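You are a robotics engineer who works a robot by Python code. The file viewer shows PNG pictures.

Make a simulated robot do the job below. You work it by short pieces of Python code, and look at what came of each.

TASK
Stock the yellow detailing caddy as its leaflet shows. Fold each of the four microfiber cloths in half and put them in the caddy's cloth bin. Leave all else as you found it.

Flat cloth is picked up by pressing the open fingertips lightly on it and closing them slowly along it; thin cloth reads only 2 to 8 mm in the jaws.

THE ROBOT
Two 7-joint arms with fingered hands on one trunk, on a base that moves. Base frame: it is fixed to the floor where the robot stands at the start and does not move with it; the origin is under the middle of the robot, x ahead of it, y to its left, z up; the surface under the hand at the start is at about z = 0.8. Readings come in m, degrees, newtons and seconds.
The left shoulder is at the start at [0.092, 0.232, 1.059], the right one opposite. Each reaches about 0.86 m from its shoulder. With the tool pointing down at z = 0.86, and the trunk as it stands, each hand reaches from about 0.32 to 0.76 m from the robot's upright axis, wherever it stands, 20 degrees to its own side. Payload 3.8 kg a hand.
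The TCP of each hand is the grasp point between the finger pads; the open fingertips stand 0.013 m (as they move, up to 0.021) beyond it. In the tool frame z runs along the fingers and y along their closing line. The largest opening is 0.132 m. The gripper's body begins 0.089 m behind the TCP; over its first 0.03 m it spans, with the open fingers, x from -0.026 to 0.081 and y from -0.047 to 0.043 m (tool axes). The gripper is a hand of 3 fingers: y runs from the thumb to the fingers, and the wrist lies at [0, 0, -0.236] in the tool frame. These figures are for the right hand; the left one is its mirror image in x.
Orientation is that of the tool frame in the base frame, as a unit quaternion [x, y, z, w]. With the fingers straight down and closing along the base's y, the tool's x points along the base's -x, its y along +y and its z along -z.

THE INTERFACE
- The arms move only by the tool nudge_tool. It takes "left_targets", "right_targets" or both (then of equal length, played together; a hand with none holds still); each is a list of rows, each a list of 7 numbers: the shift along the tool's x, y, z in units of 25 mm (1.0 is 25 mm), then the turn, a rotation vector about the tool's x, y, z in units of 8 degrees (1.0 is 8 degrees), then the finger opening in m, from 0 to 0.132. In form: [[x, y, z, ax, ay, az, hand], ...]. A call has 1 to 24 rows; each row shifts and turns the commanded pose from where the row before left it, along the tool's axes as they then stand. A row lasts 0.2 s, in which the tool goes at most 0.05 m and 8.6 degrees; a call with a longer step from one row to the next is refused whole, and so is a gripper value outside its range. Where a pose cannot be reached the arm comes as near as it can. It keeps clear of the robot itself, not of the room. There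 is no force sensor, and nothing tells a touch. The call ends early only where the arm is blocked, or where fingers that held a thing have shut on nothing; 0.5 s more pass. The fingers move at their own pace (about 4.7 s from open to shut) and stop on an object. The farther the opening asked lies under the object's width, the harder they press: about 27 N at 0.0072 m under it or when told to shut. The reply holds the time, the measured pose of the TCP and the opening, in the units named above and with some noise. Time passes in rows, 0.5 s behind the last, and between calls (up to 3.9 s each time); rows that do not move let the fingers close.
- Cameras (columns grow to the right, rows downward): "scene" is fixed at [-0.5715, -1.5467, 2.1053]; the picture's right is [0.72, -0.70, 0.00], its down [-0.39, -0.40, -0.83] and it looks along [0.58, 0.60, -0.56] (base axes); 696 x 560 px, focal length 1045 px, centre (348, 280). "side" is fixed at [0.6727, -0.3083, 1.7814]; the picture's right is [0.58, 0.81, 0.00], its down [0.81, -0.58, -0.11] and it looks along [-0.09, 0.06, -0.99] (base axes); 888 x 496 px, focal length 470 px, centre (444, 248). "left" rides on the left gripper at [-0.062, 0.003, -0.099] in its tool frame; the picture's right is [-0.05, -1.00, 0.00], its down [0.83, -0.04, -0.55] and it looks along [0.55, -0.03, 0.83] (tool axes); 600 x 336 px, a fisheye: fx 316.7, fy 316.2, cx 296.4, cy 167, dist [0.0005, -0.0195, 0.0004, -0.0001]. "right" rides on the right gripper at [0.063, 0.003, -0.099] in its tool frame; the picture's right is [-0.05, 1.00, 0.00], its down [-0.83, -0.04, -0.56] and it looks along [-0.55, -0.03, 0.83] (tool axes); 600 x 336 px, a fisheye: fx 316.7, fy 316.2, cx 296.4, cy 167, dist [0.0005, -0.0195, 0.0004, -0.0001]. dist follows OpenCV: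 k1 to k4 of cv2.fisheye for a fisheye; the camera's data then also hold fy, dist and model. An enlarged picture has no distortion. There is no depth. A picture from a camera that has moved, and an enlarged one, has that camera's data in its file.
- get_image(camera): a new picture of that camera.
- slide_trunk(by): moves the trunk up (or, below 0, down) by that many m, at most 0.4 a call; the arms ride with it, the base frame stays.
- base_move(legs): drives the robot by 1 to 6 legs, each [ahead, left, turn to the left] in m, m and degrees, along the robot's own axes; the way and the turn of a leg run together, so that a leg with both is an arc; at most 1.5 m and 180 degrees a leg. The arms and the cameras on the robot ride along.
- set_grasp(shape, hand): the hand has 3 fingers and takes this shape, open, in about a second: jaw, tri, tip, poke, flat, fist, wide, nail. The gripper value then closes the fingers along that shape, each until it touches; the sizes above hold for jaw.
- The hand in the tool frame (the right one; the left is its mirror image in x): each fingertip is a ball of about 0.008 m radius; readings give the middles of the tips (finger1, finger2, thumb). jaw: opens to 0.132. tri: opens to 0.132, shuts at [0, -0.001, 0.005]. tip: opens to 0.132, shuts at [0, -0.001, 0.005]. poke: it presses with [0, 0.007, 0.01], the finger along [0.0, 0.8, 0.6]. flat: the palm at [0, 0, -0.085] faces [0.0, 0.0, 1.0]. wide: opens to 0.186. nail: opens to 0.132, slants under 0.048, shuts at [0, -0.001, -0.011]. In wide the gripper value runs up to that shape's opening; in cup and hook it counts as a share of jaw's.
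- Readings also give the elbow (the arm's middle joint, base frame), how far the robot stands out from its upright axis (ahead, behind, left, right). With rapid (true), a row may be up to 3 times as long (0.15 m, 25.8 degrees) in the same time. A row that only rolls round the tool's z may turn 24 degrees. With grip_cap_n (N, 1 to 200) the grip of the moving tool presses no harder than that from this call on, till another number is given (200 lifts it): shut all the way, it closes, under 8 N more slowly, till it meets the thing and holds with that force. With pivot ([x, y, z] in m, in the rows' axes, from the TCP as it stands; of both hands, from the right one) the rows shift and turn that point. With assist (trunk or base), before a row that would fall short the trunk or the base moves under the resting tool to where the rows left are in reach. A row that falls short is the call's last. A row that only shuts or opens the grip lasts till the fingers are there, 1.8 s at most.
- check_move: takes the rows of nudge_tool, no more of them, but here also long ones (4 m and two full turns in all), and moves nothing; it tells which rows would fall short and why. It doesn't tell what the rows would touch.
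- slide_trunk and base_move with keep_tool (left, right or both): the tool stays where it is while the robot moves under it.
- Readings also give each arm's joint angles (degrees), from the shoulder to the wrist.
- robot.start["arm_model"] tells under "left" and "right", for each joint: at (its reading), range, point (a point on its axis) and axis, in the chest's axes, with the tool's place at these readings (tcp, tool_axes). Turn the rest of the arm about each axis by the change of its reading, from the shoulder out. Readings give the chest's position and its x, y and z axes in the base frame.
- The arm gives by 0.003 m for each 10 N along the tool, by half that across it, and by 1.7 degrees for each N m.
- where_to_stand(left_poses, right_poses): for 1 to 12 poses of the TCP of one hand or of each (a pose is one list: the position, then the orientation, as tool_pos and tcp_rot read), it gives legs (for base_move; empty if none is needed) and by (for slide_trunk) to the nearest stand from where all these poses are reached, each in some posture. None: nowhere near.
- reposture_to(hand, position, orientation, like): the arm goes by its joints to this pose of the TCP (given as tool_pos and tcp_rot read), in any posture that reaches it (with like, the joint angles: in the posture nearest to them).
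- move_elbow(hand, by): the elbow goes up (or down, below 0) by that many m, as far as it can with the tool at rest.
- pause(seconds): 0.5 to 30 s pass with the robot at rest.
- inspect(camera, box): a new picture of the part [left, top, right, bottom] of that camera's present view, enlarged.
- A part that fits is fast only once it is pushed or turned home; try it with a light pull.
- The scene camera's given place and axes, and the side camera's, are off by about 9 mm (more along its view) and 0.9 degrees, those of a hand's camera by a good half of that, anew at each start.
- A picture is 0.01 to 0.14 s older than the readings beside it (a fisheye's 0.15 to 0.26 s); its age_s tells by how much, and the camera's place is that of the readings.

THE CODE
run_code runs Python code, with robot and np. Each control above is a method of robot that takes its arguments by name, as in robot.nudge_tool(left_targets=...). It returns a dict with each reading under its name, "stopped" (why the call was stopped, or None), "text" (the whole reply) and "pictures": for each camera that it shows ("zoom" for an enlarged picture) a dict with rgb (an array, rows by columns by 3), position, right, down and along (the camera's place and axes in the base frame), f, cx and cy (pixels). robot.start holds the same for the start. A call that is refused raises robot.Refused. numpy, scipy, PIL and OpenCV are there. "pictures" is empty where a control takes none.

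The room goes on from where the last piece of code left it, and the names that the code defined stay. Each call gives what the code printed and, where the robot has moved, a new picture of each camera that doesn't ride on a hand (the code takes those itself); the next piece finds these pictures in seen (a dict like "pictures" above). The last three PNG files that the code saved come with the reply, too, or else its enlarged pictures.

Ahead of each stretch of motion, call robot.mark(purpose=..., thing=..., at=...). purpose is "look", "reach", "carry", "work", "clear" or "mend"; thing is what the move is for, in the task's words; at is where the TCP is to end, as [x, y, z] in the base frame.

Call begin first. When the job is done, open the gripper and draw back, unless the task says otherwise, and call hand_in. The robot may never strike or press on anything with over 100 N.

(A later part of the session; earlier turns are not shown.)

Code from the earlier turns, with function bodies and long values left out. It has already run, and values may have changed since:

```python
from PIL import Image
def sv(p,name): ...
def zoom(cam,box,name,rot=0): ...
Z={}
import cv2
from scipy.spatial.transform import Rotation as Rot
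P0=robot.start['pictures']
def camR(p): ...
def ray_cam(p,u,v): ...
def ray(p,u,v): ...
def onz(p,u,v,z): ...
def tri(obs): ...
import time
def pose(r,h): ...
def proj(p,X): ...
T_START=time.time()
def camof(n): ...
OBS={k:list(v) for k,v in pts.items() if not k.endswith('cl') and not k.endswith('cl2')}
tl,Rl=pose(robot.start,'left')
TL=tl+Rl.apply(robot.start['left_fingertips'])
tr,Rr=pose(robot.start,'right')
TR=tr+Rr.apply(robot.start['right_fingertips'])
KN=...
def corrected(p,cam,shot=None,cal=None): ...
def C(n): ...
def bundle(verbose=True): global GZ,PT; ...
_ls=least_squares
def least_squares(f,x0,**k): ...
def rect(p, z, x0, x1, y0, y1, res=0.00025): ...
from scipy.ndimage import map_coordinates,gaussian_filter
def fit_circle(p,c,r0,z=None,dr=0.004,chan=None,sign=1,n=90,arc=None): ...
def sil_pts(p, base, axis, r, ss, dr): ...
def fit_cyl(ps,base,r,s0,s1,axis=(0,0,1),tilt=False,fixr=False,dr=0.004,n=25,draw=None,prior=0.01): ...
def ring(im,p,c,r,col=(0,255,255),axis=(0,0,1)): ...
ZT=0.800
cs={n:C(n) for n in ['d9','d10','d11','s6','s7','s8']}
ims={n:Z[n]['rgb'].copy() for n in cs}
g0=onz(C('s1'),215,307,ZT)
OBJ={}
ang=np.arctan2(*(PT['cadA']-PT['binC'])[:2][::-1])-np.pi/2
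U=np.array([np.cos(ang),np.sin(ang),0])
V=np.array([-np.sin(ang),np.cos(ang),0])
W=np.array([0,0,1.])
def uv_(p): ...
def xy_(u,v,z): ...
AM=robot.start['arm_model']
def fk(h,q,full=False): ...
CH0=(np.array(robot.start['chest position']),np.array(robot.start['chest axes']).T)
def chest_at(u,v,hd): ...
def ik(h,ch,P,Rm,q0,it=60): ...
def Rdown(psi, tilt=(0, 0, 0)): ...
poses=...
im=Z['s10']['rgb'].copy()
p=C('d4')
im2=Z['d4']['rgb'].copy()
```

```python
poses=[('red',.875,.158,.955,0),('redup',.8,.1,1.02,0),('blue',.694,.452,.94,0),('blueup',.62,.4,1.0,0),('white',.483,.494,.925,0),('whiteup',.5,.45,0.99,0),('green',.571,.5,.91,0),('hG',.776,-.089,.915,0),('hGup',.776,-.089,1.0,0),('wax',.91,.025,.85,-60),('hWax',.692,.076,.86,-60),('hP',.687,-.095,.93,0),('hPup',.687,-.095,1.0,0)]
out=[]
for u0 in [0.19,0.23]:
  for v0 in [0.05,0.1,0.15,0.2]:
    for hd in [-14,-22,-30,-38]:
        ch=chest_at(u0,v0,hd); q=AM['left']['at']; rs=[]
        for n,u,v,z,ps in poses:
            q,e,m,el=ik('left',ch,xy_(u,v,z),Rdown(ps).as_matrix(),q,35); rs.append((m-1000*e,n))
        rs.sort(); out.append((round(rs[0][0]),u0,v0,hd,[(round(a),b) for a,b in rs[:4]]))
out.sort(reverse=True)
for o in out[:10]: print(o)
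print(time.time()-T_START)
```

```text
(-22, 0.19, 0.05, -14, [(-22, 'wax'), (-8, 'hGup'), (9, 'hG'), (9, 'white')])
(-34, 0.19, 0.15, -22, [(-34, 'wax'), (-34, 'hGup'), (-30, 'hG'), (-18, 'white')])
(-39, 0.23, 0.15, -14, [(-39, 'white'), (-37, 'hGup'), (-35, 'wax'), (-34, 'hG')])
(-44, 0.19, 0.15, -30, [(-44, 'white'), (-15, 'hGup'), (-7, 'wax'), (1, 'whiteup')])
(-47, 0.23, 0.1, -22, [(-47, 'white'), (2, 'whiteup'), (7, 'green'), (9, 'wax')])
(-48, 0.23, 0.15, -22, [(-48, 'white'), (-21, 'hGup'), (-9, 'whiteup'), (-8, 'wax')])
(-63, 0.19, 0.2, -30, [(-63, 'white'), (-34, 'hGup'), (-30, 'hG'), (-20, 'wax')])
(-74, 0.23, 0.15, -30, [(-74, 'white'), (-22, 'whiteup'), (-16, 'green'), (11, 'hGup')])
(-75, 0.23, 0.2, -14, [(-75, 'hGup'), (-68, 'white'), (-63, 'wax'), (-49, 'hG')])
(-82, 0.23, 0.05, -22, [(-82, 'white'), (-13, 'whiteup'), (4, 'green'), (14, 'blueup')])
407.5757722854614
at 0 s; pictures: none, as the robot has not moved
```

```python
poses=[('red',.875,.158,.955,0),('redup',.85,.14,1.0,0),('white',.483,.494,.925,0),('hG',.776,-.089,.915,0),('hGup',.776,-.089,0.97,0)]
out=[]
for u0 in [0.15,0.17,0.19]:
  for v0 in [-0.05,0,0.05,0.1]:
    for hd in [-10,-16,-22,-28]:
        ch=chest_at(u0,v0,hd); q=AM['left']['at']; rs=[]
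        for n,u,v,z,ps in poses:
            q,e,m,el=ik('left',ch,xy_(u,v,z),Rdown(ps).as_matrix(),q,30); rs.append((m-1000*e,n))
        rs.sort(); out.append((round(rs[0][0]),u0,v0,hd,[(round(a),b) for a,b in rs[:4]]))
out.sort(reverse=True)
for o in out[:12]: print(o)

from scipy.spatial.transform import Slerp
ST={'r':robot.start}; CMD={}
def upd(r):
    ST['r']=r; return r
def cur(h): return pose(ST['r'],h)
def dense(p0,R0,g0,wps):
    # wps: dicts p,R,g,v (m/s on the leg to it),b (blend radius at it). returns samples and the time of each
    P=[np.array(p0)];Rs=[R0];G=[g0];Vs=[None];B=[0]
    for w in wps:
        P.append(np.array(w.get('p',P[-1]),float));Rs.append(w.get('R',Rs[-1]));G.append(w.get('g',G[-1]));Vs.append(w.get('v',0.22));B.append(w.get('b',0))
    n=len(wps); L=[np.linalg.norm(P[i+1]-P[i]) for i in range(n)]
    s=np.linspace(0,n,n*200+1); i=np.minimum(s.astype(int),n-1); f=s-i
    PA=np.array(P); X=PA[i]+(PA[i+1]-PA[i])*f[:,None]
    for k in range(1,n):
        if B[k]>0 and L[k-1]>1e-6 and L[k]>1e-6:
            fa=min(B[k]/L[k-1],0.5 if k>1 else 0.9); fb=min(B[k]/L[k],0.5 if k<n-1 else 0.9)
            a=P[k]+(P[k-1]-P[k])*fa; c=P[k]+(P[k+1]-P[k])*fb
            m=(s>=k-fa)&(s<=k+fb); t=np.where(s[m]<k,0.5*(s[m]-k+fa)/fa,0.5+0.5*(s[m]-k)/fb)[:,None]
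            X[m]=(1-t)**2*a+2*t*(1-t)*P[k]+t**2*c
    RS=Slerp(np.arange(n+1),Rot.concatenate(Rs))(s); GG=np.interp(s,np.arange(n+1),G)
    dp=np.linalg.norm(np.diff(X,axis=0),axis=1); da=(RS[1:]*RS[:-1].inv()).magnitude(); dg=np.abs(np.diff(GG))
    vv=np.array(Vs[1:])[i[:-1]]
    dt=np.maximum.reduce([dp/vv,da/np.radians(39),dg/0.028,np.full(len(dp),1e-6)])
    ds=np.maximum.reduce([dp,da*0.33,np.full(len(dp),1e-7)]); sp=np.r_[0,np.minimum((ds/dt)[1:],(ds/dt)[:-1]),0]; acc=0.45
    for k in range(1,len(sp)): sp[k]=min(sp[k],np.sqrt(sp[k-1]**2+2*acc*ds[k-1]))
    for k in range(len(sp)-2,-1,-1): sp[k]=min(sp[k],np.sqrt(sp[k+1]**2+2*acc*ds[k]))
    dt=np.maximum(dt,2*ds/np.maximum(sp[1:]+sp[:-1],1e-9)*(ds>2e-7))
    return X,RS,GG,np.r_[0,np.cumsum(dt)]
def to_rows(p0,R0,Ps,Rs,Gs):
    rows=[];p=np.array(p0);R=R0
    for P,Q,g in zip(Ps,Rs,Gs):
        rows.append([*(R.inv().apply(P-p)/0.025),*(np.degrees((R.inv()*Q).as_rotvec())/8),float(np.clip(g,0,0.132))]); p=P;R=Q
    return [[float(a) for a in r] for r in rows]
GR={'left':0.132,'right':0.132}
def startpose(h): return CMD.get(h) or cur(h)
def plan(paths):
    D={h:dense(*startpose(h),GR[h],w) for h,w in paths.items()}
    N=max(1,int(np.ceil(max(d[3][-1] for d in D.values())/0.2))); out={}
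    for h,(X,RS,GG,T) in D.items():
        tt=np.linspace(0,T[-1],N+1)[1:]; Ps=np.stack([np.interp(tt,T,X[:,k]) for k in range(3)],1)
        out[h]=(Ps,Slerp(T,RS)(np.clip(tt,0,T[-1])),np.interp(tt,T,GG))
    return out,N
def show(r,hs=('left','right')):
    for h in hs:
        p,R=pose(r,h); print(h,'uvz',uv_(p),'gap',r[h+'_finger_gap'],'q',r[h+'_joint angles'],*( ('err',((p-CMD[h][0])*1000).round(1),np.degrees((R*CMD[h][1].inv()).as_rotvec()).round(2)) if h in CMD else ()))
    print('t',r['clock'],'stopped',r['stopped'],'base',r['robot x, y, heading'],'chest',r['chest position'])
def go(check=False,quiet=False,**kw):
    paths={h:kw.pop(h) for h in ('left','right') if h in kw}
    out,N=plan(paths); rows={h:to_rows(*startpose(h),*out[h]) for h in out}
    if check:
        k=int(np.ceil(N/24)); idx=list(range(N-1,-1,-k))[::-1]
        r=robot.check_move(**{h+'_targets':to_rows(*startpose(h),out[h][0][idx],out[h][1][idx],out[h][2][idx]) for h in out}); print(N,'rows:',r['text']); return r
    nch=int(np.ceil(N/24)); cuts=np.linspace(0,N,nch+1).round().astype(int)
    for a,b in zip(cuts[:-1],cuts[1:]):
        r=upd(robot.nudge_tool(**{h+'_targets':rows[h][a:b] for h in rows},**kw))
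        for h in out: CMD[h]=(out[h][0][b-1],out[h][1][int(b-1)]); GR[h]=float(out[h][2][b-1])
        if r['stopped']:
            print('STOPPED',r['text'])
            for h in out: CMD.pop(h)
            raise RuntimeError('stopped')
    if not quiet: print(N,'rows'); show(r,list(out))
    return r
def grip(n=1,**kw):
    hs={h:kw.pop(h) for h in ('left','right') if h in kw}
    r=upd(robot.nudge_tool(**{h+'_targets':[[0,0,0,0,0,0,g]]*n for h,g in hs.items()},**kw)); GR.update(hs); show(r,list(hs)); return r
def base_to(u,v,hd,**kw):
    x,y,h0=ST['r']['robot x, y, heading']; d=xy_(u,v,0)[:2]-[x,y]; th=np.radians(hd-h0); c,s=np.cos(np.radians(h0)),np.sin(np.radians(h0))
    d=np.array([c*d[0]+s*d[1],-s*d[0]+c*d[1]])
    if abs(th)>1e-4: d=np.linalg.solve(np.array([[np.sin(th),-(1-np.cos(th))],[1-np.cos(th),np.sin(th)]])/th,d)
    r=upd(robot.base_move(legs=[[float(d[0]),float(d[1]),float(hd-h0)]],**kw)); CMD.clear(); show(r); print('base uv',uv_(r['robot x, y, heading'][:2])); return r
```

```text
(10, 0.19, -0.05, -10, [(10, 'redup'), (13, 'red'), (14, 'white'), (14, 'hGup')])
(9, 0.19, 0, -10, [(9, 'red'), (10, 'redup'), (12, 'hGup'), (15, 'white')])
(8, 0.17, 0, -16, [(8, 'white'), (10, 'redup'), (13, 'hGup'), (14, 'red')])
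(8, 0.17, -0.05, -16, [(8, 'white'), (11, 'redup'), (14, 'red'), (15, 'hGup')])
(6, 0.19, 0.05, -16, [(6, 'white'), (7, 'hGup'), (12, 'redup'), (15, 'red')])
(4, 0.19, 0, -16, [(4, 'white'), (12, 'redup'), (14, 'hGup'), (16, 'red')])
(4, 0.19, -0.05, -16, [(4, 'white'), (12, 'redup'), (16, 'hGup'), (16, 'red')])
(3, 0.15, 0.05, -22, [(3, 'white'), (3, 'hGup'), (8, 'red'), (10, 'redup')])
(2, 0.15, -0.05, -22, [(2, 'white'), (11, 'redup'), (15, 'red'), (15, 'hGup')])
(1, 0.15, 0, -22, [(1, 'white'), (11, 'redup'), (13, 'hGup'), (14, 'red')])
(0, 0.15, -0.05, -16, [(0, 'red'), (7, 'redup'), (11, 'white'), (13, 'hGup')])
(-5, 0.17, 0.05, -22, [(-5, 'white'), (12, 'redup'), (12, 'hGup'), (16, 'red')])
at 0 s; pictures: none, as the robot has not moved
```

```python
red=np.r_[OBJ['red']['xy'],0.956]
robot.mark(purpose='reach',thing='red bottle',at=red.tolist())
r=base_to(0.175,-0.02,-16)
print(r['text'])
go(check=True,left=[dict(p=red+[0,0,0.05],R=Rdown(0),g=0.06),dict(p=red,v=0.08)])
```

```text
left uvz [0.713  0.0447 1.0197] gap 0.1318 q [148.3, 52.5, -95.1, 80.6, 121.2, -93.3, 147.0]
right uvz [ 0.4959 -0.3558  0.9467] gap 0.1318 q [55.8, 133.4, -14.1, 132.4, -50.6, 76.0, 128.5]
t 1.8 stopped None base [0.1634, -0.0583, -15.9] chest [0.2089, -0.0732, 1.0427]
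base uv [ 0.1726 -0.0174  0.    ]
clock: 1.8
left_tool_pos: [0.7029, -0.1275, 1.0197]
left_tcp_rot: [0.137, 0.991, -0.001, -0.004]
left_finger_gap: 0.1318
left_shape: jaw
left_fingertips: [[-0.0122, 0.0741, 0.0055], [0.0119, 0.0738, 0.0047], [0.0002, -0.0746, 0.0035]]
left_joint angles: [148.3, 52.5, -95.1, 80.6, 121.2, -93.3, 147.0]
left_elbow: [0.5919, 0.149, 1.2238]
right_tool_pos: [0.3961, -0.4643, 0.9467]
right_tcp_rot: [0.138, 0.99, 0.001, -0.002]
right_finger_gap: 0.1318
right_shape: jaw
right_fingertips: [[0.0124, 0.0741, 0.0051], [-0.0127, 0.0743, 0.0052], [0.0001, -0.0753, 0.0043]]
right_joint angles: [55.8, 133.4, -14.1, 132.4, -50.6, 76.0, 128.5]
right_elbow: [0.117, -0.5561, 1.2381]
trunk travel left (down, up): [-0.344, 0.138]
robot x, y, heading: [0.1634, -0.0583, -15.9]
stands out: [0.62, 0.28, 0.39, 0.57]
chest position: [0.2089, -0.0732, 1.0427]
chest axes: [[0.8371, -0.2349, -0.4941], [0.2702, 0.9628, 0.0001], [0.4757, -0.1336, 0.8694]]
18 rows: left hand would fall short: row 14 (row 14: the arm is stretched; short by 0.008 m and 3.0 degrees; another posture of the arm reaches the last pose; with assist the robot looks for a place from which the rows are in reach)
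left fingertips at the last pose, as now bent (base frame): [[0.956, -0.086, 0.952], [0.962, -0.062, 0.952], [0.814, -0.038, 0.952]]
at 2 s; pictures: scene, side
```

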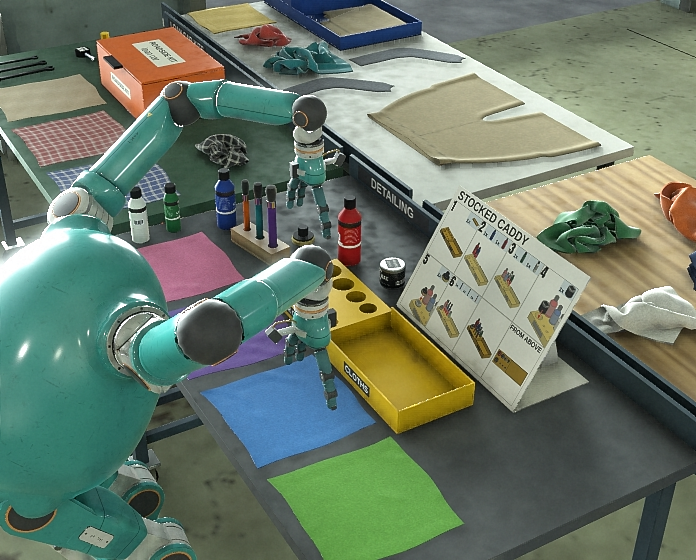

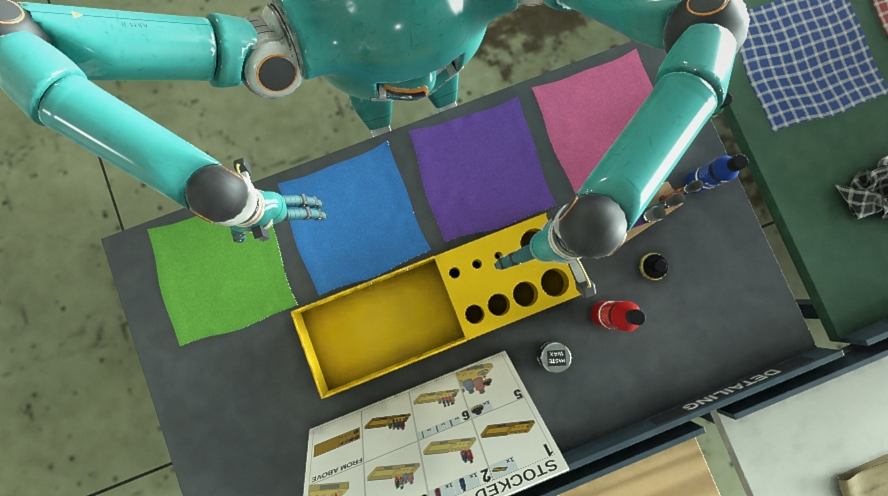

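```python
for wp in [red-0.06*V-0.01*U+[0,0,0.035],red-0.05*V-0.005*U+[0,0,0.02]]:
    go(check=True,left=[dict(p=wp,R=Rdown(0),g=0.066,b=0.04),dict(p=red,v=0.08)])
print(np.linalg.norm(fk('left',ST['r']['left_joint angles'])[0]))
def chest(): r=ST['r']; return np.array(r['chest position']),np.array(r['chest axes']).T
print(ik('left',chest(),red,Rdown(0).as_matrix(),ST['r']['left_joint angles']))
SH=[0]
def shot(h,name,box,save=None):
    p=zoom(h,box,save or '_x.png') if save else robot.inspect(camera=h,box=box)['pictures']['zoom']
    p['cam']=h; p['shot']=(h+'_%.1f'%ST['r']['clock']) if h in('left','right') else None; Z[name]=p; return p
sv(robot.get_image(camera='left')['pictures']['left'],'a.png')
shot('left','l3',[250,0,500,140],'b.png');
shot('side','d13',[480,200,628,310],'c.png');
```

```text
19 rows: every row is in reach
left fingertips at the last pose, as now bent (base frame): [[0.956, -0.086, 0.952], [0.962, -0.063, 0.952], [0.814, -0.038, 0.952]]
18 rows: every row is in reach
left fingertips at the last pose, as now bent (base frame): [[0.956, -0.086, 0.952], [0.962, -0.063, 0.952], [0.814, -0.038, 0.952]]
0.49771947300882197
(array([ 129.9264,   37.2573,  -79.6312,   24.4135,   96.3761, -101.9148,   17.9323]), np.float64(3.7341307954279784e-16), np.float64(13.085170987177747), array([0.6248, 0.0718, 1.1277]))
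at 2 s; pictures: scene, side, a.png, b.png, c.png
```

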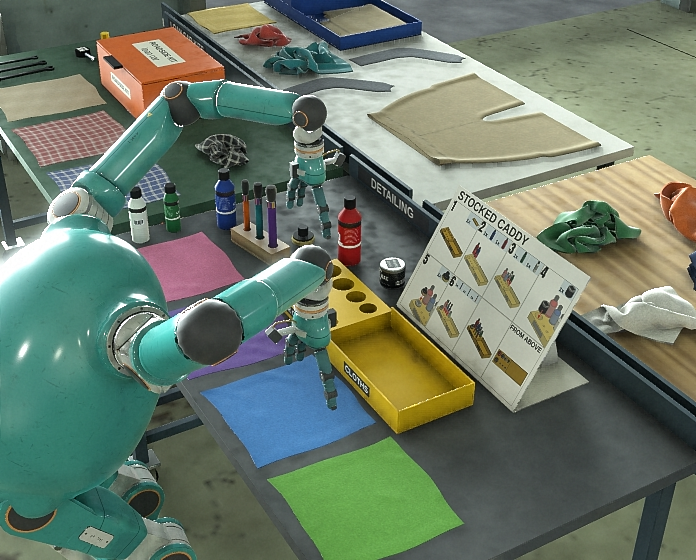

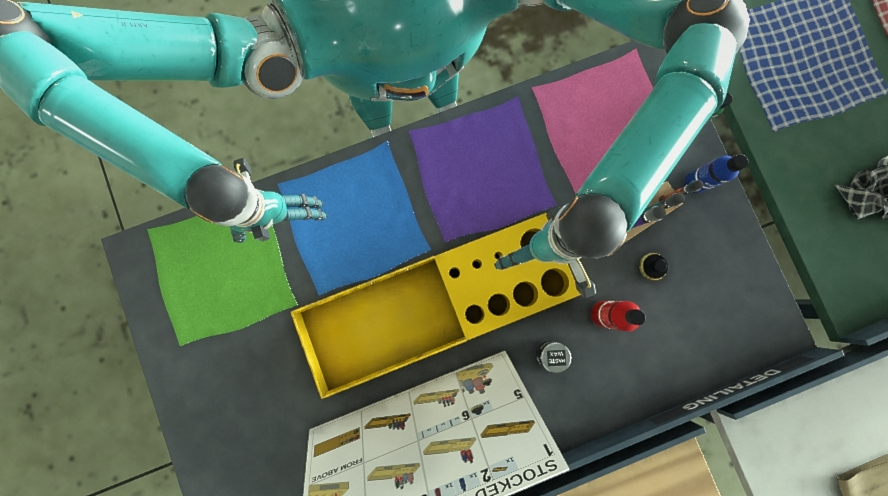

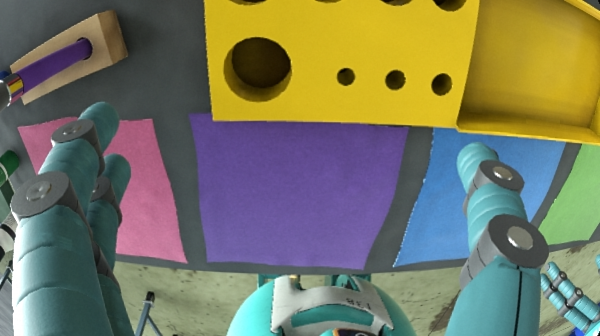

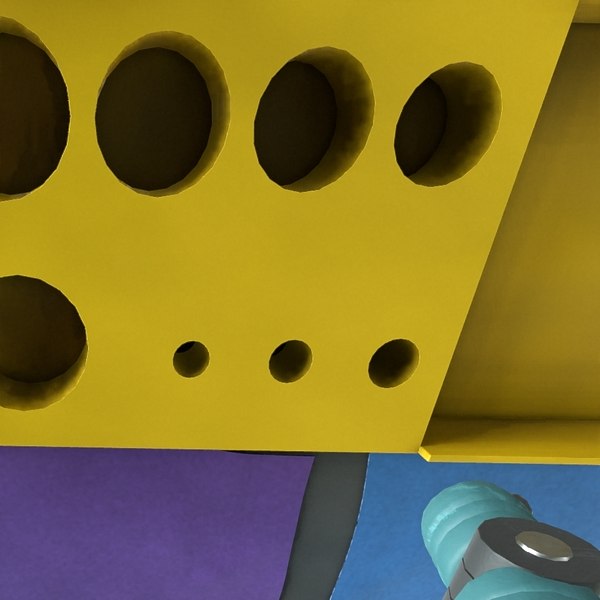

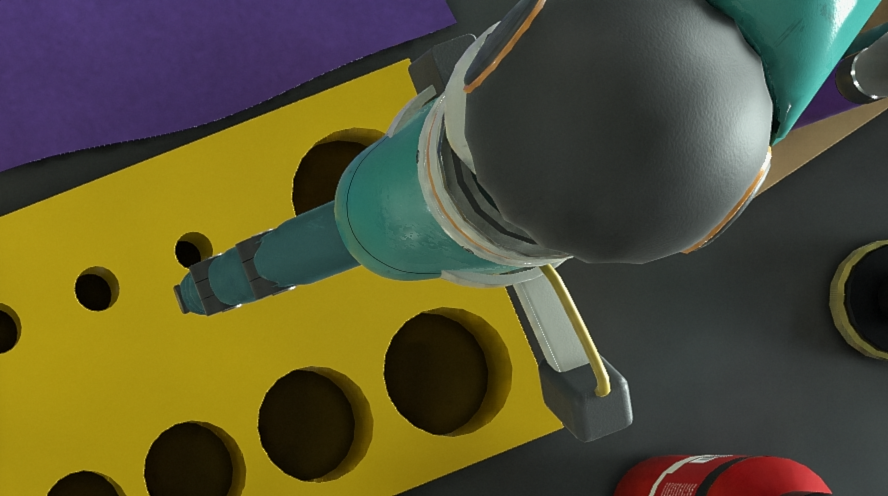

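```python
HR={'hWax':0.030,'hRed':0.028,'hBlue':0.025,'hWhite':0.022,'hGreen':0.019,'hO':0.00825,'hT':0.00975,'hP':0.01125}
def add_holes(n,ks,dr=0.006):
    for k in ks:
        c,r,e=fit_circle(C(n),PT[k],HR[k],GZ['top'],dr=dr); print(n,k,((c-PT[k])*1000).round(1),round(r*2000,1),round(e,2))
        if e<0.4 and abs(r-HR[k])<0.0012:
            OBS[k]=[o for o in OBS[k] if o[0]!=n]+[(n,*proj(C(n),c)[0])]
for k in HR: OBS[k]=[o for o in OBS[k] if o[0] not in('d2',)]
add_holes('d6',HR,0.003); add_holes('s2',HR,0.003)
add_holes('l3',['hBlue','hWhite','hGreen','hO','hT','hP'])
OBS['c_pFR'].append(('l3',313,456))
KN+=[('left0',TL[0],[('l1',334,398)]),('left0',TL[1],[('l1',359,458)]),('left0',TL[2],[('l2',228,535)]),('right0',TR[0],[('r2',191,396)]),('right0',TR[1],[('r2',169,456)]),('right0',TR[2],[('r3',393,568)])]
t_,R_=cur('left'); T_=t_+R_.apply(ST['r']['left_fingertips'])
KN+=[(Z['l3']['shot'],T_[2],[('l3',462,523),('d13',198,294)])]
bundle()
for k in ['hRed','hGreen','hP','redtop','whitetop']: print(k,PT[k])
```

```text
d6 hWax [-0.6 -0.1 -0. ] 59.9 0.14
d6 hRed [ 0.   0.2 -0. ] 56.0 0.08
d6 hBlue [ 0.  -0.3 -0. ] 50.1 0.08
d6 hWhite [-0.3 -0.  -0. ] 44.2 0.08
d6 hGreen [-0.1  0.1  0. ] 38.3 0.08
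d6 hO [-0.1  0.3 -0.1] 16.5 0.07
d6 hT [-0.4  0.1  0. ] 19.4 0.08
d6 hP [-0.3 -0.2 -0.1] 22.4 0.08
s2 hWax [-0.2  0.4 -0. ] 60.0 0.18
s2 hRed [-0.   0.4 -0. ] 56.0 0.15
s2 hBlue [ 0.1 -0.  -0. ] 50.1 0.21
s2 hWhite [-0.1  0.4 -0. ] 44.2 0.14
s2 hGreen [-0.   0.5  0. ] 38.3 0.12
s2 hO [ 0.4  0.8 -0.1] 16.6 0.15
s2 hT [0.1 0.7 0. ] 19.6 0.14
s2 hP [ 0.3  0.5 -0.1] 22.5 0.15
l3 hBlue [ 2.3 -1.8 -0. ] 50.0 0.1
l3 hWhite [ 1.8 -1.3 -0. ] 44.1 0.1
l3 hGreen [ 1.9 -0.9  0. ] 38.2 0.1
l3 hO [ 2.1 -1.  -0.1] 16.7 0.02
l3 hT [ 1.7 -1.2  0. ] 19.6 0.09
l3 hP [ 1.7 -1.5 -0.1] 22.6 0.08
scene [ -3.6   0.7 -12. ] [ 0.7   0.32 -0.17]
side [-1.6  0.2 10.1] [-0.05  0.35 -0.14]
left [ 2.1 -0.3  7.5] [0.13 0.11 0.12]
right [-4.6  0.7 -5.6] [-0.25  0.02 -0.17]
left0 [-0.2 -1.   0.3] [-0.1  -0.16 -0.08]
left_1.8 [-0.9 -0.1 -0.4] [0.04 0.08 0.05]
right0 [1.9 1.3 0.4] [-0.05 -0.14  0.09]
{'table': np.float64(0.801847620510815), 'top': np.float64(0.8454723903854925), 'rim': np.float64(0.856290264328903)} cost 29.405832424196443
[('right0', 'd4', np.float64(2.1), np.float64(3.2))]
hRed [ 0.7742 -0.1073  0.8455]
hGreen [ 0.7328 -0.2723  0.8455]
hP [ 0.6442 -0.2573  0.8455]
redtop [ 0.8893 -0.056   0.9681]
whitetop [0.5894 0.3638 0.9393]
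at 2 s; pictures: none, as the robot has not moved
```

```python
for k in OBJ: OBJ[k]['xy']=OBJ[k]['xy']+[0.0008,0]
red=np.r_[OBJ['red']['xy'],0.959]-0.0013*U
robot.mark(purpose='reach',thing='red bottle',at=red.tolist())
go(left=[dict(p=red-0.06*V-0.008*U+[0,0,0.03],R=Rdown(0),g=0.062,b=0.04),dict(p=red,v=0.08,g=0.048)])
def boxat(h,X,w):
    p=robot.get_image(camera=h)['pictures'][h] if h in('left','right') else P0[h]
    u,v=proj(corrected(p,h),X)[0]; H,Wd=p['rgb'].shape[:2]; w=min(w,H/2)
    hw=w if h!='side' else w*888/496
    u=np.clip(u,hw,Wd-hw); v=np.clip(v,w,H-w)
    return [int(u-hw),int(v-w),int(u+hw),int(v+w)]
def look(h,X,w,name,save=None): return shot(h,name,boxat(h,X,w),save)
look('left',red-[0,0,0.02],110,'la'); look('scene',red-[0,0,0.03],47,'sa'); look('side',red,42,'da')
def tips(h):
    t,R=cur(h); return t+R.apply(ST['r'][h+'_fingertips'])
def overlay(n,rings=(),pts=()):
    im=Z[n]['rgb'].copy(); p=C(n)
    for rg in rings: ring(im,p,*rg)
    for X in pts:
        u,v=proj(p,X)[0]; rr=0.008*p['f']/np.linalg.norm(X-p['position']); cv2.circle(im,(int(u),int(v)),int(rr),(255,255,0),1)
    return im
def out(*ims):
    for im,nm in zip(ims,['a.png','b.png','c.png']): Image.fromarray(im).save(nm)
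out(*[overlay(n,[(np.r_[OBJ['red']['xy'],0.968],0.012)],tips('left')) for n in ['la','sa','da']])
```

```text
19 rows
left uvz [0.8747 0.1583 0.9599] gap 0.048 q [131.8, 37.6, -87.5, 24.6, 103.4, -100.5, 17.7] err [ 0.3 -0.   0.9] [ 0.14 -0.18 -0.03]
t 6.1 stopped None base [0.1638, -0.0584, -15.9] chest [0.2089, -0.0731, 1.0425]
at 6 s; pictures: scene, side, a.png, b.png, c.png
```

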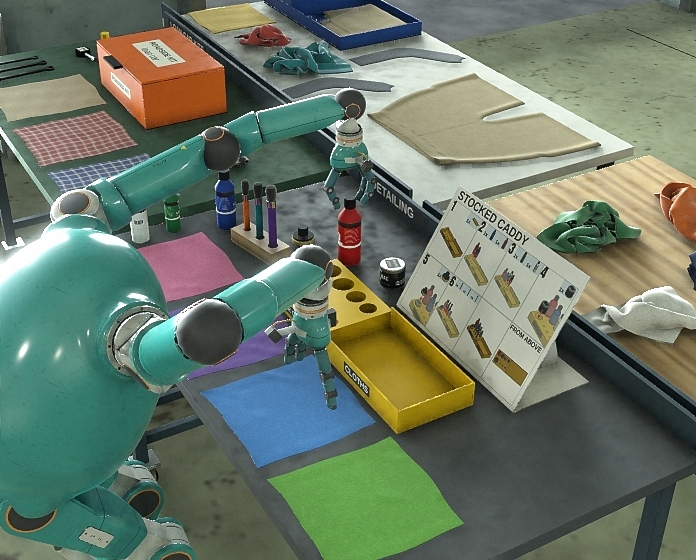

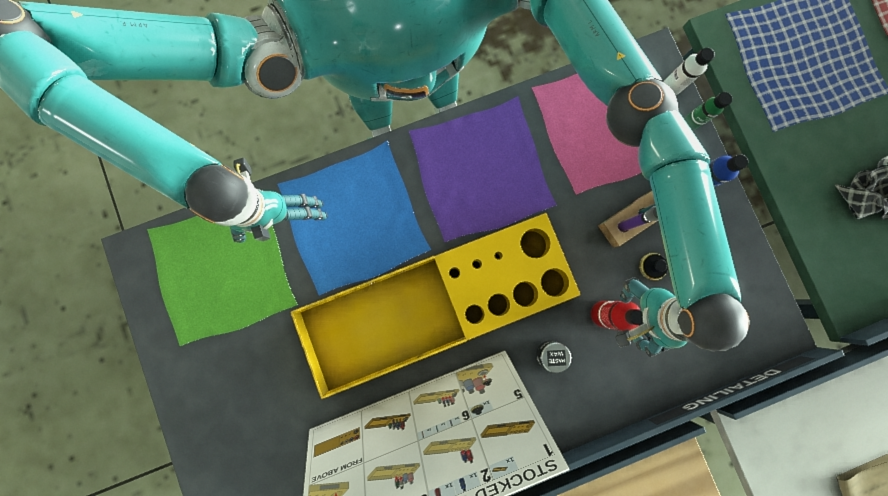

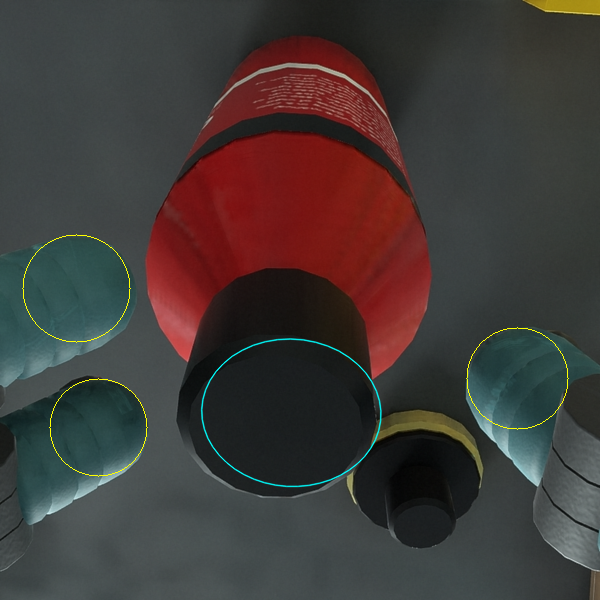

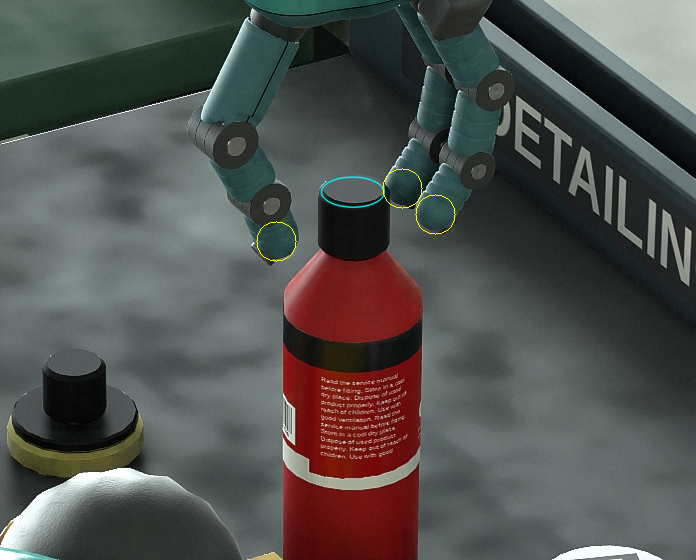

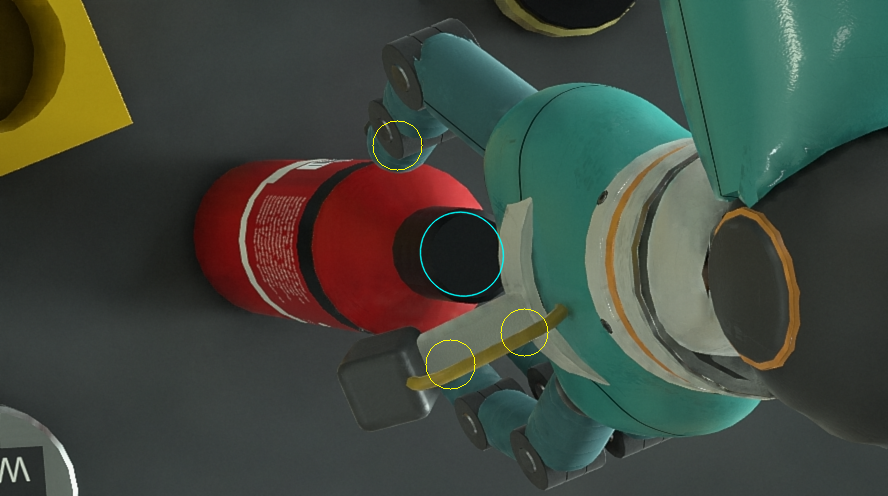

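```python
grip(left=0.0,grip_cap_n=15)
print(ST['r']['left_fingertips'])
hv=np.r_[PT['hRed'][:2],0.959+0.0455+0.009]-0.002*U
path=[dict(p=red+[0,0,0.022]-0.004*U,v=0.08,b=0.015),dict(p=xy_(0.835,0.15,1.022),b=0.03,v=0.15),dict(p=hv+[0,0,0.006],b=0.02,v=0.15),dict(p=hv,v=0.06)]
go(check=True,left=path)
look('left',red-[0,0,0.02],110,'la'); look('scene',red-[0,0,0.03],47,'sa')
out(*[overlay(n,[(np.r_[OBJ['red']['xy'],0.968],0.012),(np.r_[OBJ['red']['xy'],0.8],0.0265)],tips('left')) for n in ['la','sa']])
```

```text
left uvz [0.8748 0.1579 0.9596] gap 0.0202 q [131.8, 37.5, -87.5, 24.6, 103.4, -100.4, 17.8] err [ 0.3 -0.4  0.6] [ 0.14 -0.18 -0.03]
t 8.2 stopped None base [0.1638, -0.0584, -15.9] chest [0.209, -0.0731, 1.0425]
[[-0.012, 0.0134, 0.0055], [0.0118, 0.0225, 0.0046], [-0.0003, -0.0163, 0.0026]]
8 rows: every row is in reach
left fingertips at the last pose, as now bent (base frame): [[0.783, -0.122, 1.009], [0.796, -0.1, 1.009], [0.756, -0.103, 1.011]]
at 8 s; pictures: scene, side, a.png, b.png
```

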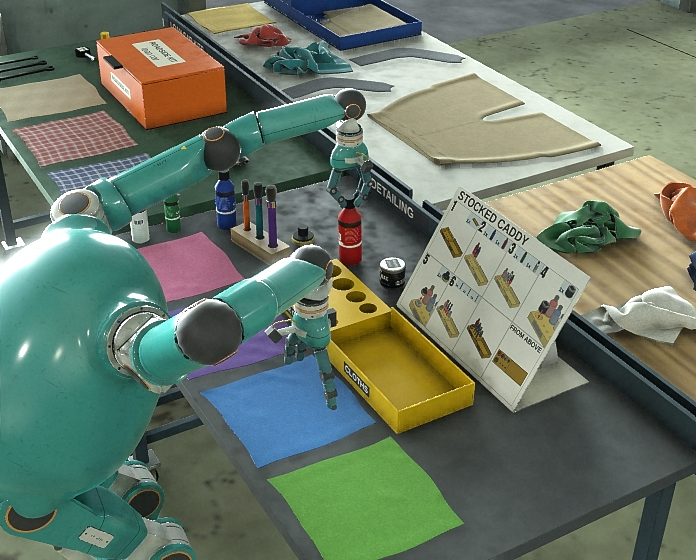

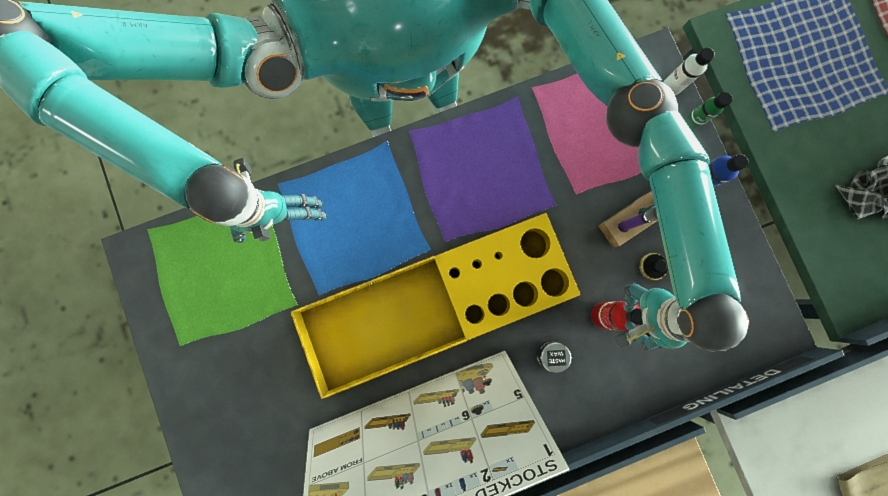

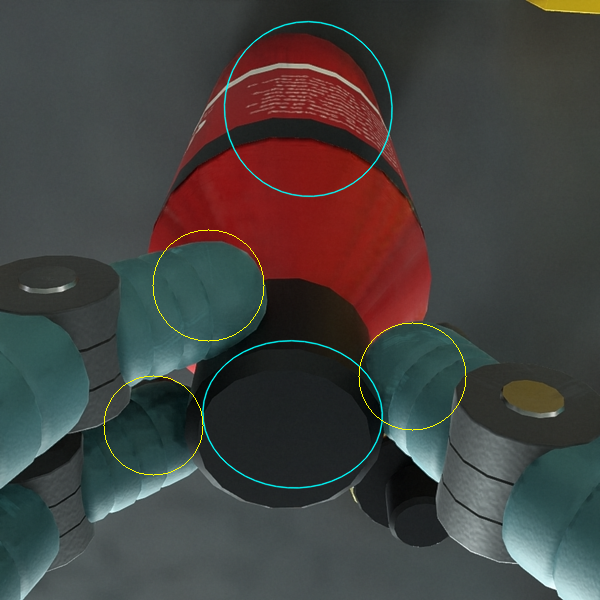

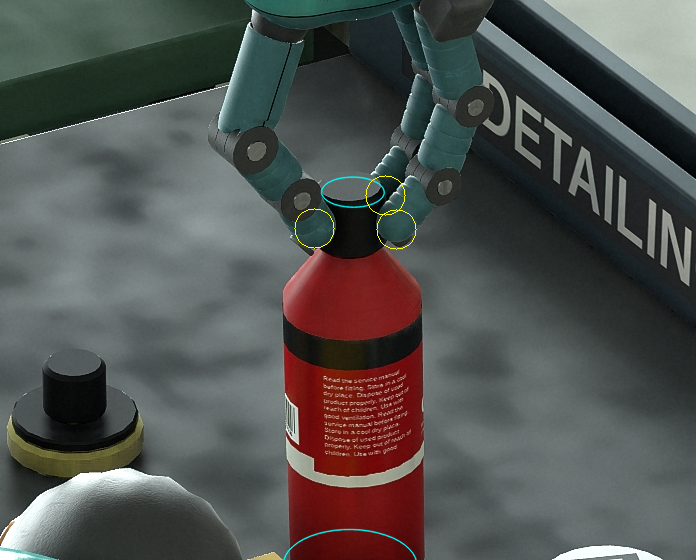

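```python
robot.mark(purpose='carry',thing='red bottle',at=[*PT['hRed'][:2],0.964])
off=np.array([0,0,0.])+0.004*U+0.002*V
hv=np.r_[PT['hRed'][:2],0.959+0.0455+0.010]-off
go(left=[dict(p=red+[0,0,0.022]-0.004*U,v=0.08,b=0.015),dict(p=xy_(0.835,0.15,1.024),b=0.03,v=0.13),dict(p=hv+[0,0,0.006],b=0.02,v=0.13),dict(p=hv,v=0.06)])
print(ST['r']['left_fingertips'])
B=np.r_[PT['hRed'][:2],0.856]
look('left',B,80,'la'); look('scene',B+[0,0,0.05],47,'sa'); look('side',B+[0,0,0.04],42,'da')
out(*[overlay(n,[(PT['hRed'],0.028),(B,0.0265,(255,0,255))]) for n in ['la','sa','da']])
```

```text
9 rows
left uvz [0.7732 0.0797 1.0148] gap 0.0195 q [140.5, 50.4, -87.6, 66.5, 112.4, -99.6, 48.8] err [-0.   0.3  0.3] [ 0.05 -0.25  0.06]
t 10.4 stopped None base [0.1638, -0.0584, -15.9] chest [0.2091, -0.0731, 1.0426]
[[-0.0116, 0.0136, 0.0054], [0.0118, 0.0225, 0.0046], [-0.0003, -0.0163, 0.0026]]
at 10 s; pictures: scene, side, a.png, b.png, c.png
```

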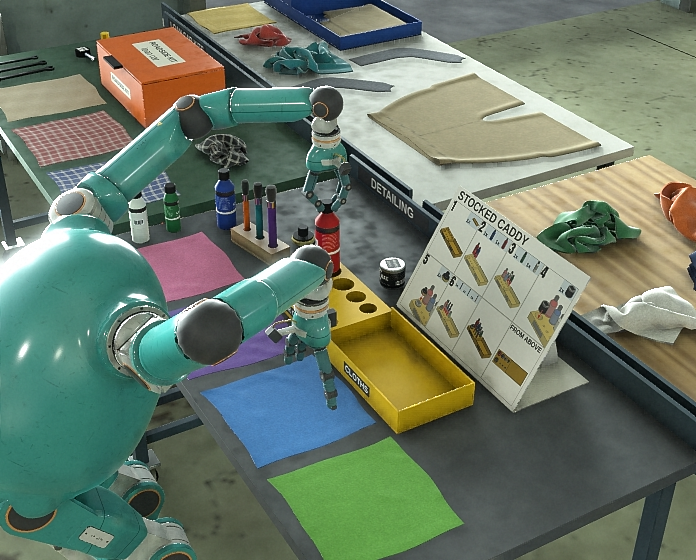

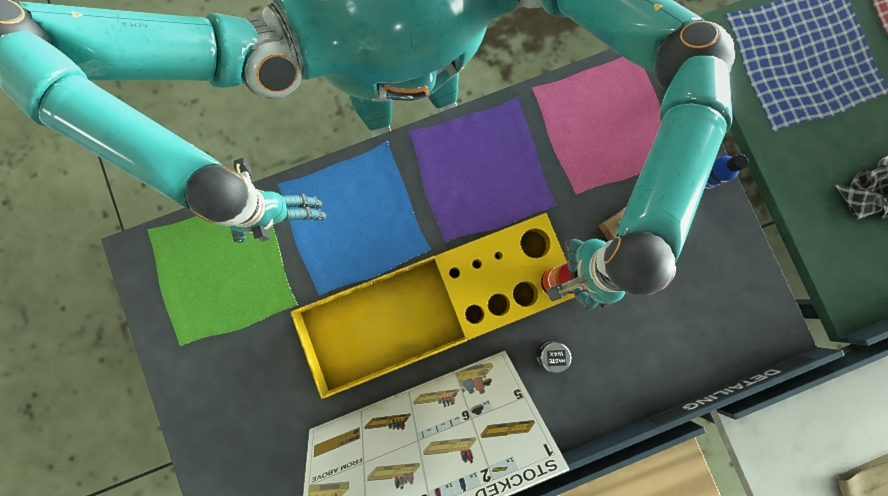

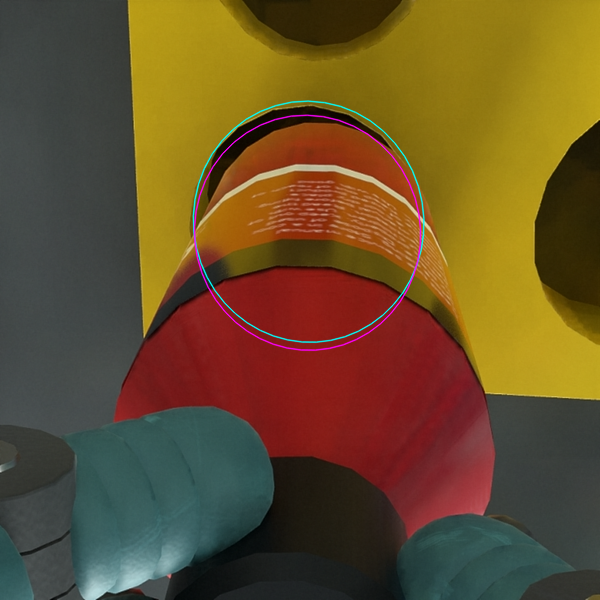

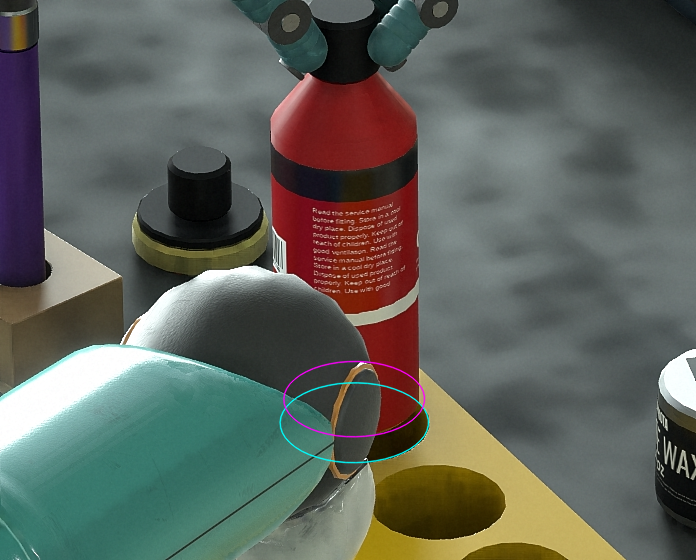

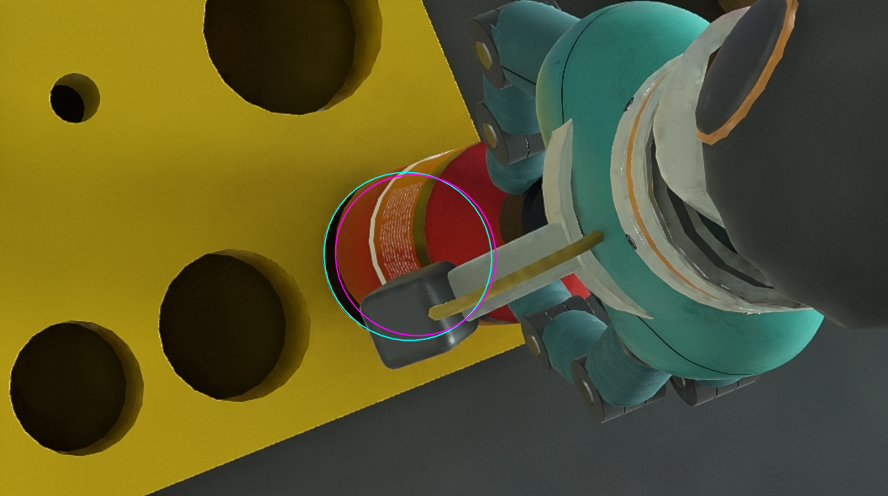

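```python
def arc_fit(p,c,r,a0,a1,dr=0.004,n=40,draw=None,col=(255,255,0),iters=3):
    # circle of known radius at height c[2]; angles in the table frame (0=+u, 90=+v)
    img=gaussian_filter(p['rgb'].astype(float),(0.8,0.8,0)); c=np.array(c,float)
    a=np.radians(np.linspace(a0,a1,n)); dirs=np.outer(np.cos(a),U)+np.outer(np.sin(a),V)
    for it in range(iters):
        rs=np.linspace(r-dr,r+dr,61); P=c+dirs[:,None,:]*rs[None,:,None]; uv=proj(p,P.reshape(-1,3))
        I=np.stack([map_coordinates(img[...,k],[uv[:,1],uv[:,0]],order=1,mode='nearest').reshape(n,61) for k in range(3)],-1)
        g=np.linalg.norm(np.gradient(I,axis=1),axis=2); Q=P[np.arange(n),g.argmax(1)]
        s=_ls(lambda x:(np.linalg.norm(Q[:,:2]-x,axis=1)-r)*1000,c[:2],loss='cauchy',f_scale=0.25,x_scale=0.001); c[:2]=s.x; dr=max(dr*0.5,0.001)
    if draw is not None:
        for q in proj(p,Q): cv2.circle(draw,(int(round(q[0])),int(round(q[1]))),1,col,-1)
        ring(draw,p,c,r,col)
    return c,float(np.median(np.abs(s.fun)))
def mm(d): return (uv_(d)*1000).round(1)
im=Z['la']['rgb'].copy(); pl=C('la')
hc,e=arc_fit(pl,PT['hRed']+0.001*V,0.028,-125,-20,dr=0.0015,draw=im,col=(0,255,255)); print('hole',mm(hc-PT['hRed']),e)
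bc,e=arc_fit(pl,B-0.0025*U+0.0015*V+[0,0,0.001],0.0265,-150,-20,dr=0.0015,draw=im); print('bottom',mm(bc-PT['hRed']),e)
pl2=dict(pl); pl2['position']=pl['position']-(hc-PT['hRed'])
ims=[im,Z['sa']['rgb'].copy(),Z['da']['rgb'].copy()]
b,r,a,e=fit_cyl([pl2,C('sa'),C('da')],B-0.0025*U,0.0266,[0.03,0.06,0.01],[0.11,0.11,0.07],tilt=True,dr=0.003,draw=ims); print(mm(b-B),r,np.degrees(uv_(a)[:2]),e)
out(*ims)
```

```text
hole [0.6 1.2 0. ] 0.06938397401671896
bottom [-2.8  1.1 11.5] 0.08154260001438582
[-1.   5.2  0. ] 0.026873853452177177 [-0.8628 -1.9824] 0.18038407291273706
at 10 s; pictures: a.png, b.png, c.png
```

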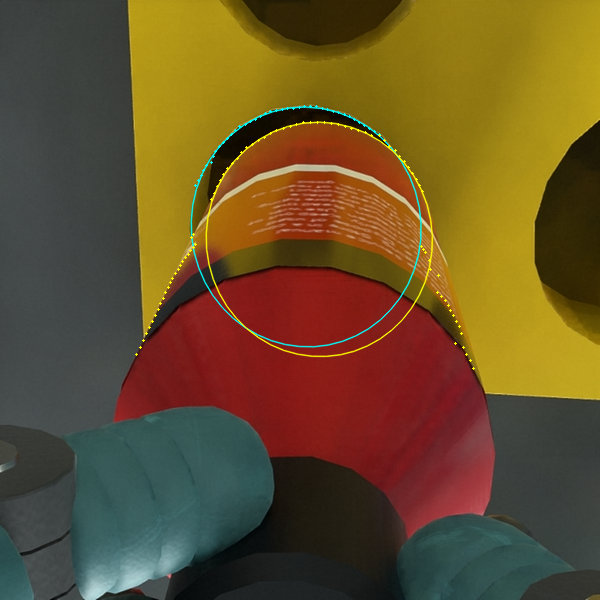

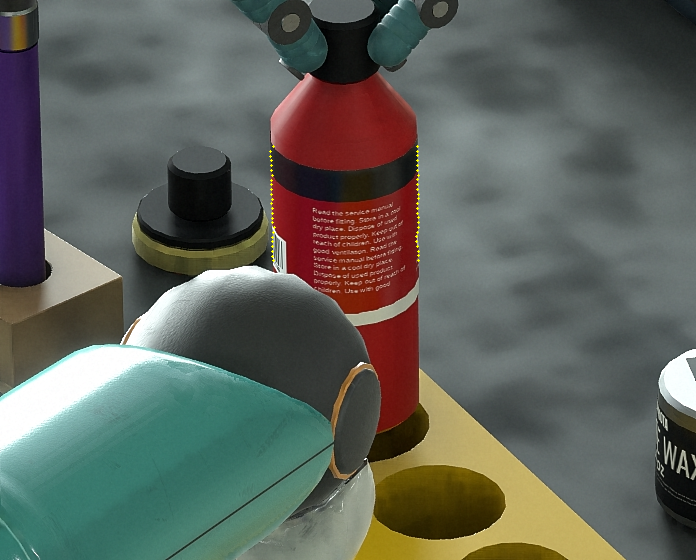

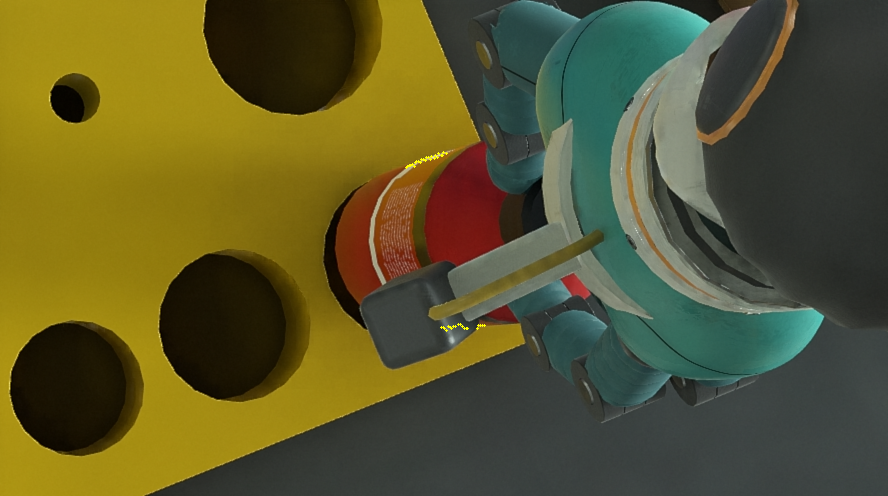

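```python
p0=CMD['left'][0]+0.0034*U+0.0001*V
go(left=[dict(p=p0-[0,0,0.004],v=0.04),dict(p=p0-[0,0,0.017],v=0.035)])
print(ST['r']['left_fingertips'])
look('left',PT['hRed'],80,'la'); look('side',B+[0,0,0.04],42,'da')
out(*[overlay(n,[]) for n in ['la','da']])
```

```text
3 rows
left uvz [0.7771 0.0795 0.9978] gap 0.0195 q [138.8, 50.4, -87.6, 67.3, 111.5, -98.0, 49.0] err [ 0.3 -0.1  0.3] [ 0.05 -0.25 -0.03]
t 11.4 stopped None base [0.1638, -0.0584, -15.9] chest [0.2092, -0.0731, 1.0426]
[[-0.0116, 0.0136, 0.0054], [0.0118, 0.0225, 0.0046], [-0.0003, -0.0163, 0.0026]]
at 11 s; pictures: scene, side, a.png, b.png
```

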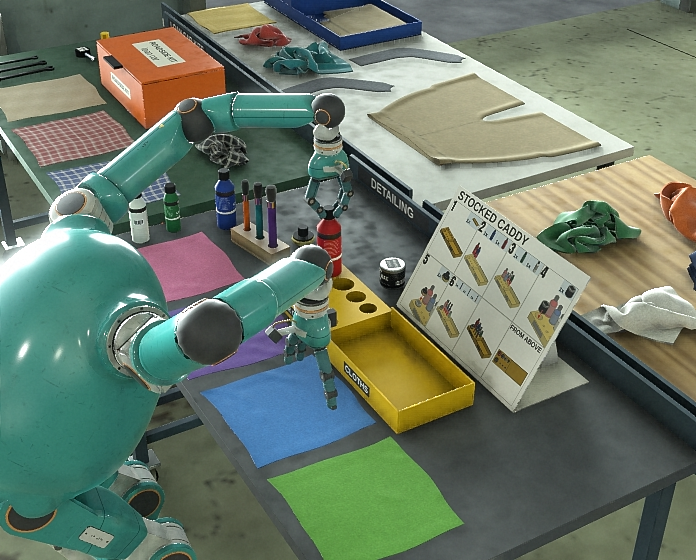

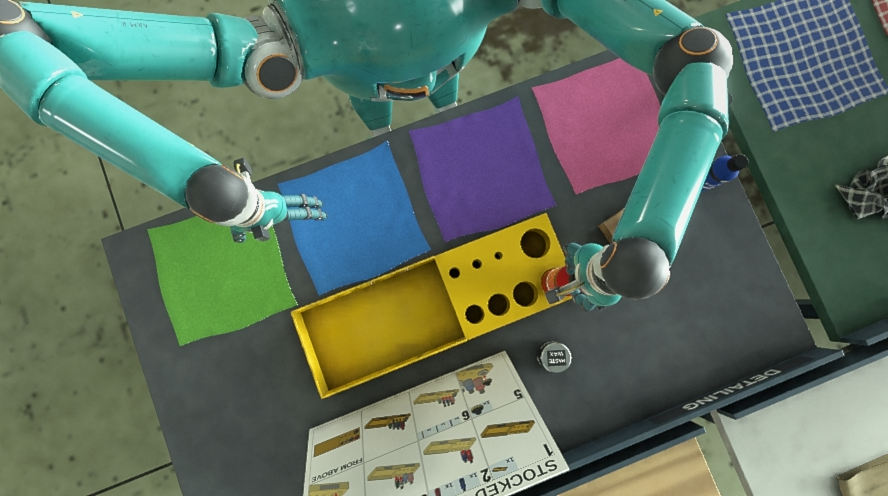

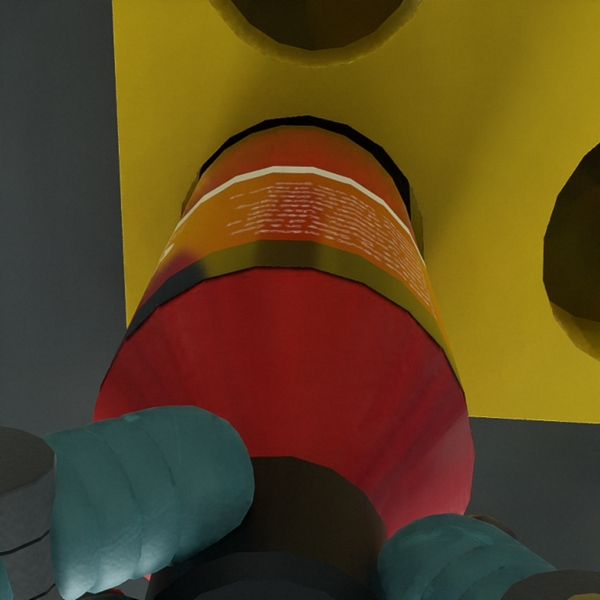

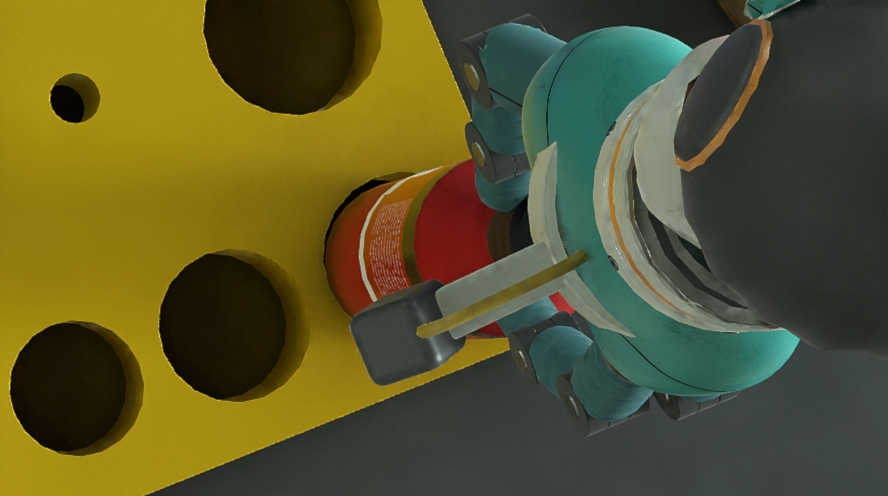

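```python
p1=CMD['left'][0]-0.0005*U; p1[2]=0.9632
go(left=[dict(p=p1,v=0.05)])
print(ST['r']['left_fingertips'])
look('left',PT['hRed'],80,'la'); look('scene',B+[0,0,0.05],47,'sa')
out(*[overlay(n,[]) for n in ['la','sa']])
print(time.time()-T_START)
```

```text
4 rows
left uvz [0.776  0.0788 0.9661] gap 0.0186 q [135.7, 51.4, -87.5, 71.2, 109.8, -94.6, 50.7] err [-0.4 -0.6  2.9] [-0.13 -0.39 -0.03]
t 12.6 stopped None base [0.1638, -0.0584, -15.9] chest [0.2085, -0.073, 1.0428]
[[-0.0122, 0.0131, 0.0048], [0.0118, 0.0225, 0.0046], [-0.0003, -0.0163, 0.0026]]
2161.3890137672424
at 13 s; pictures: scene, side, a.png, b.png
```

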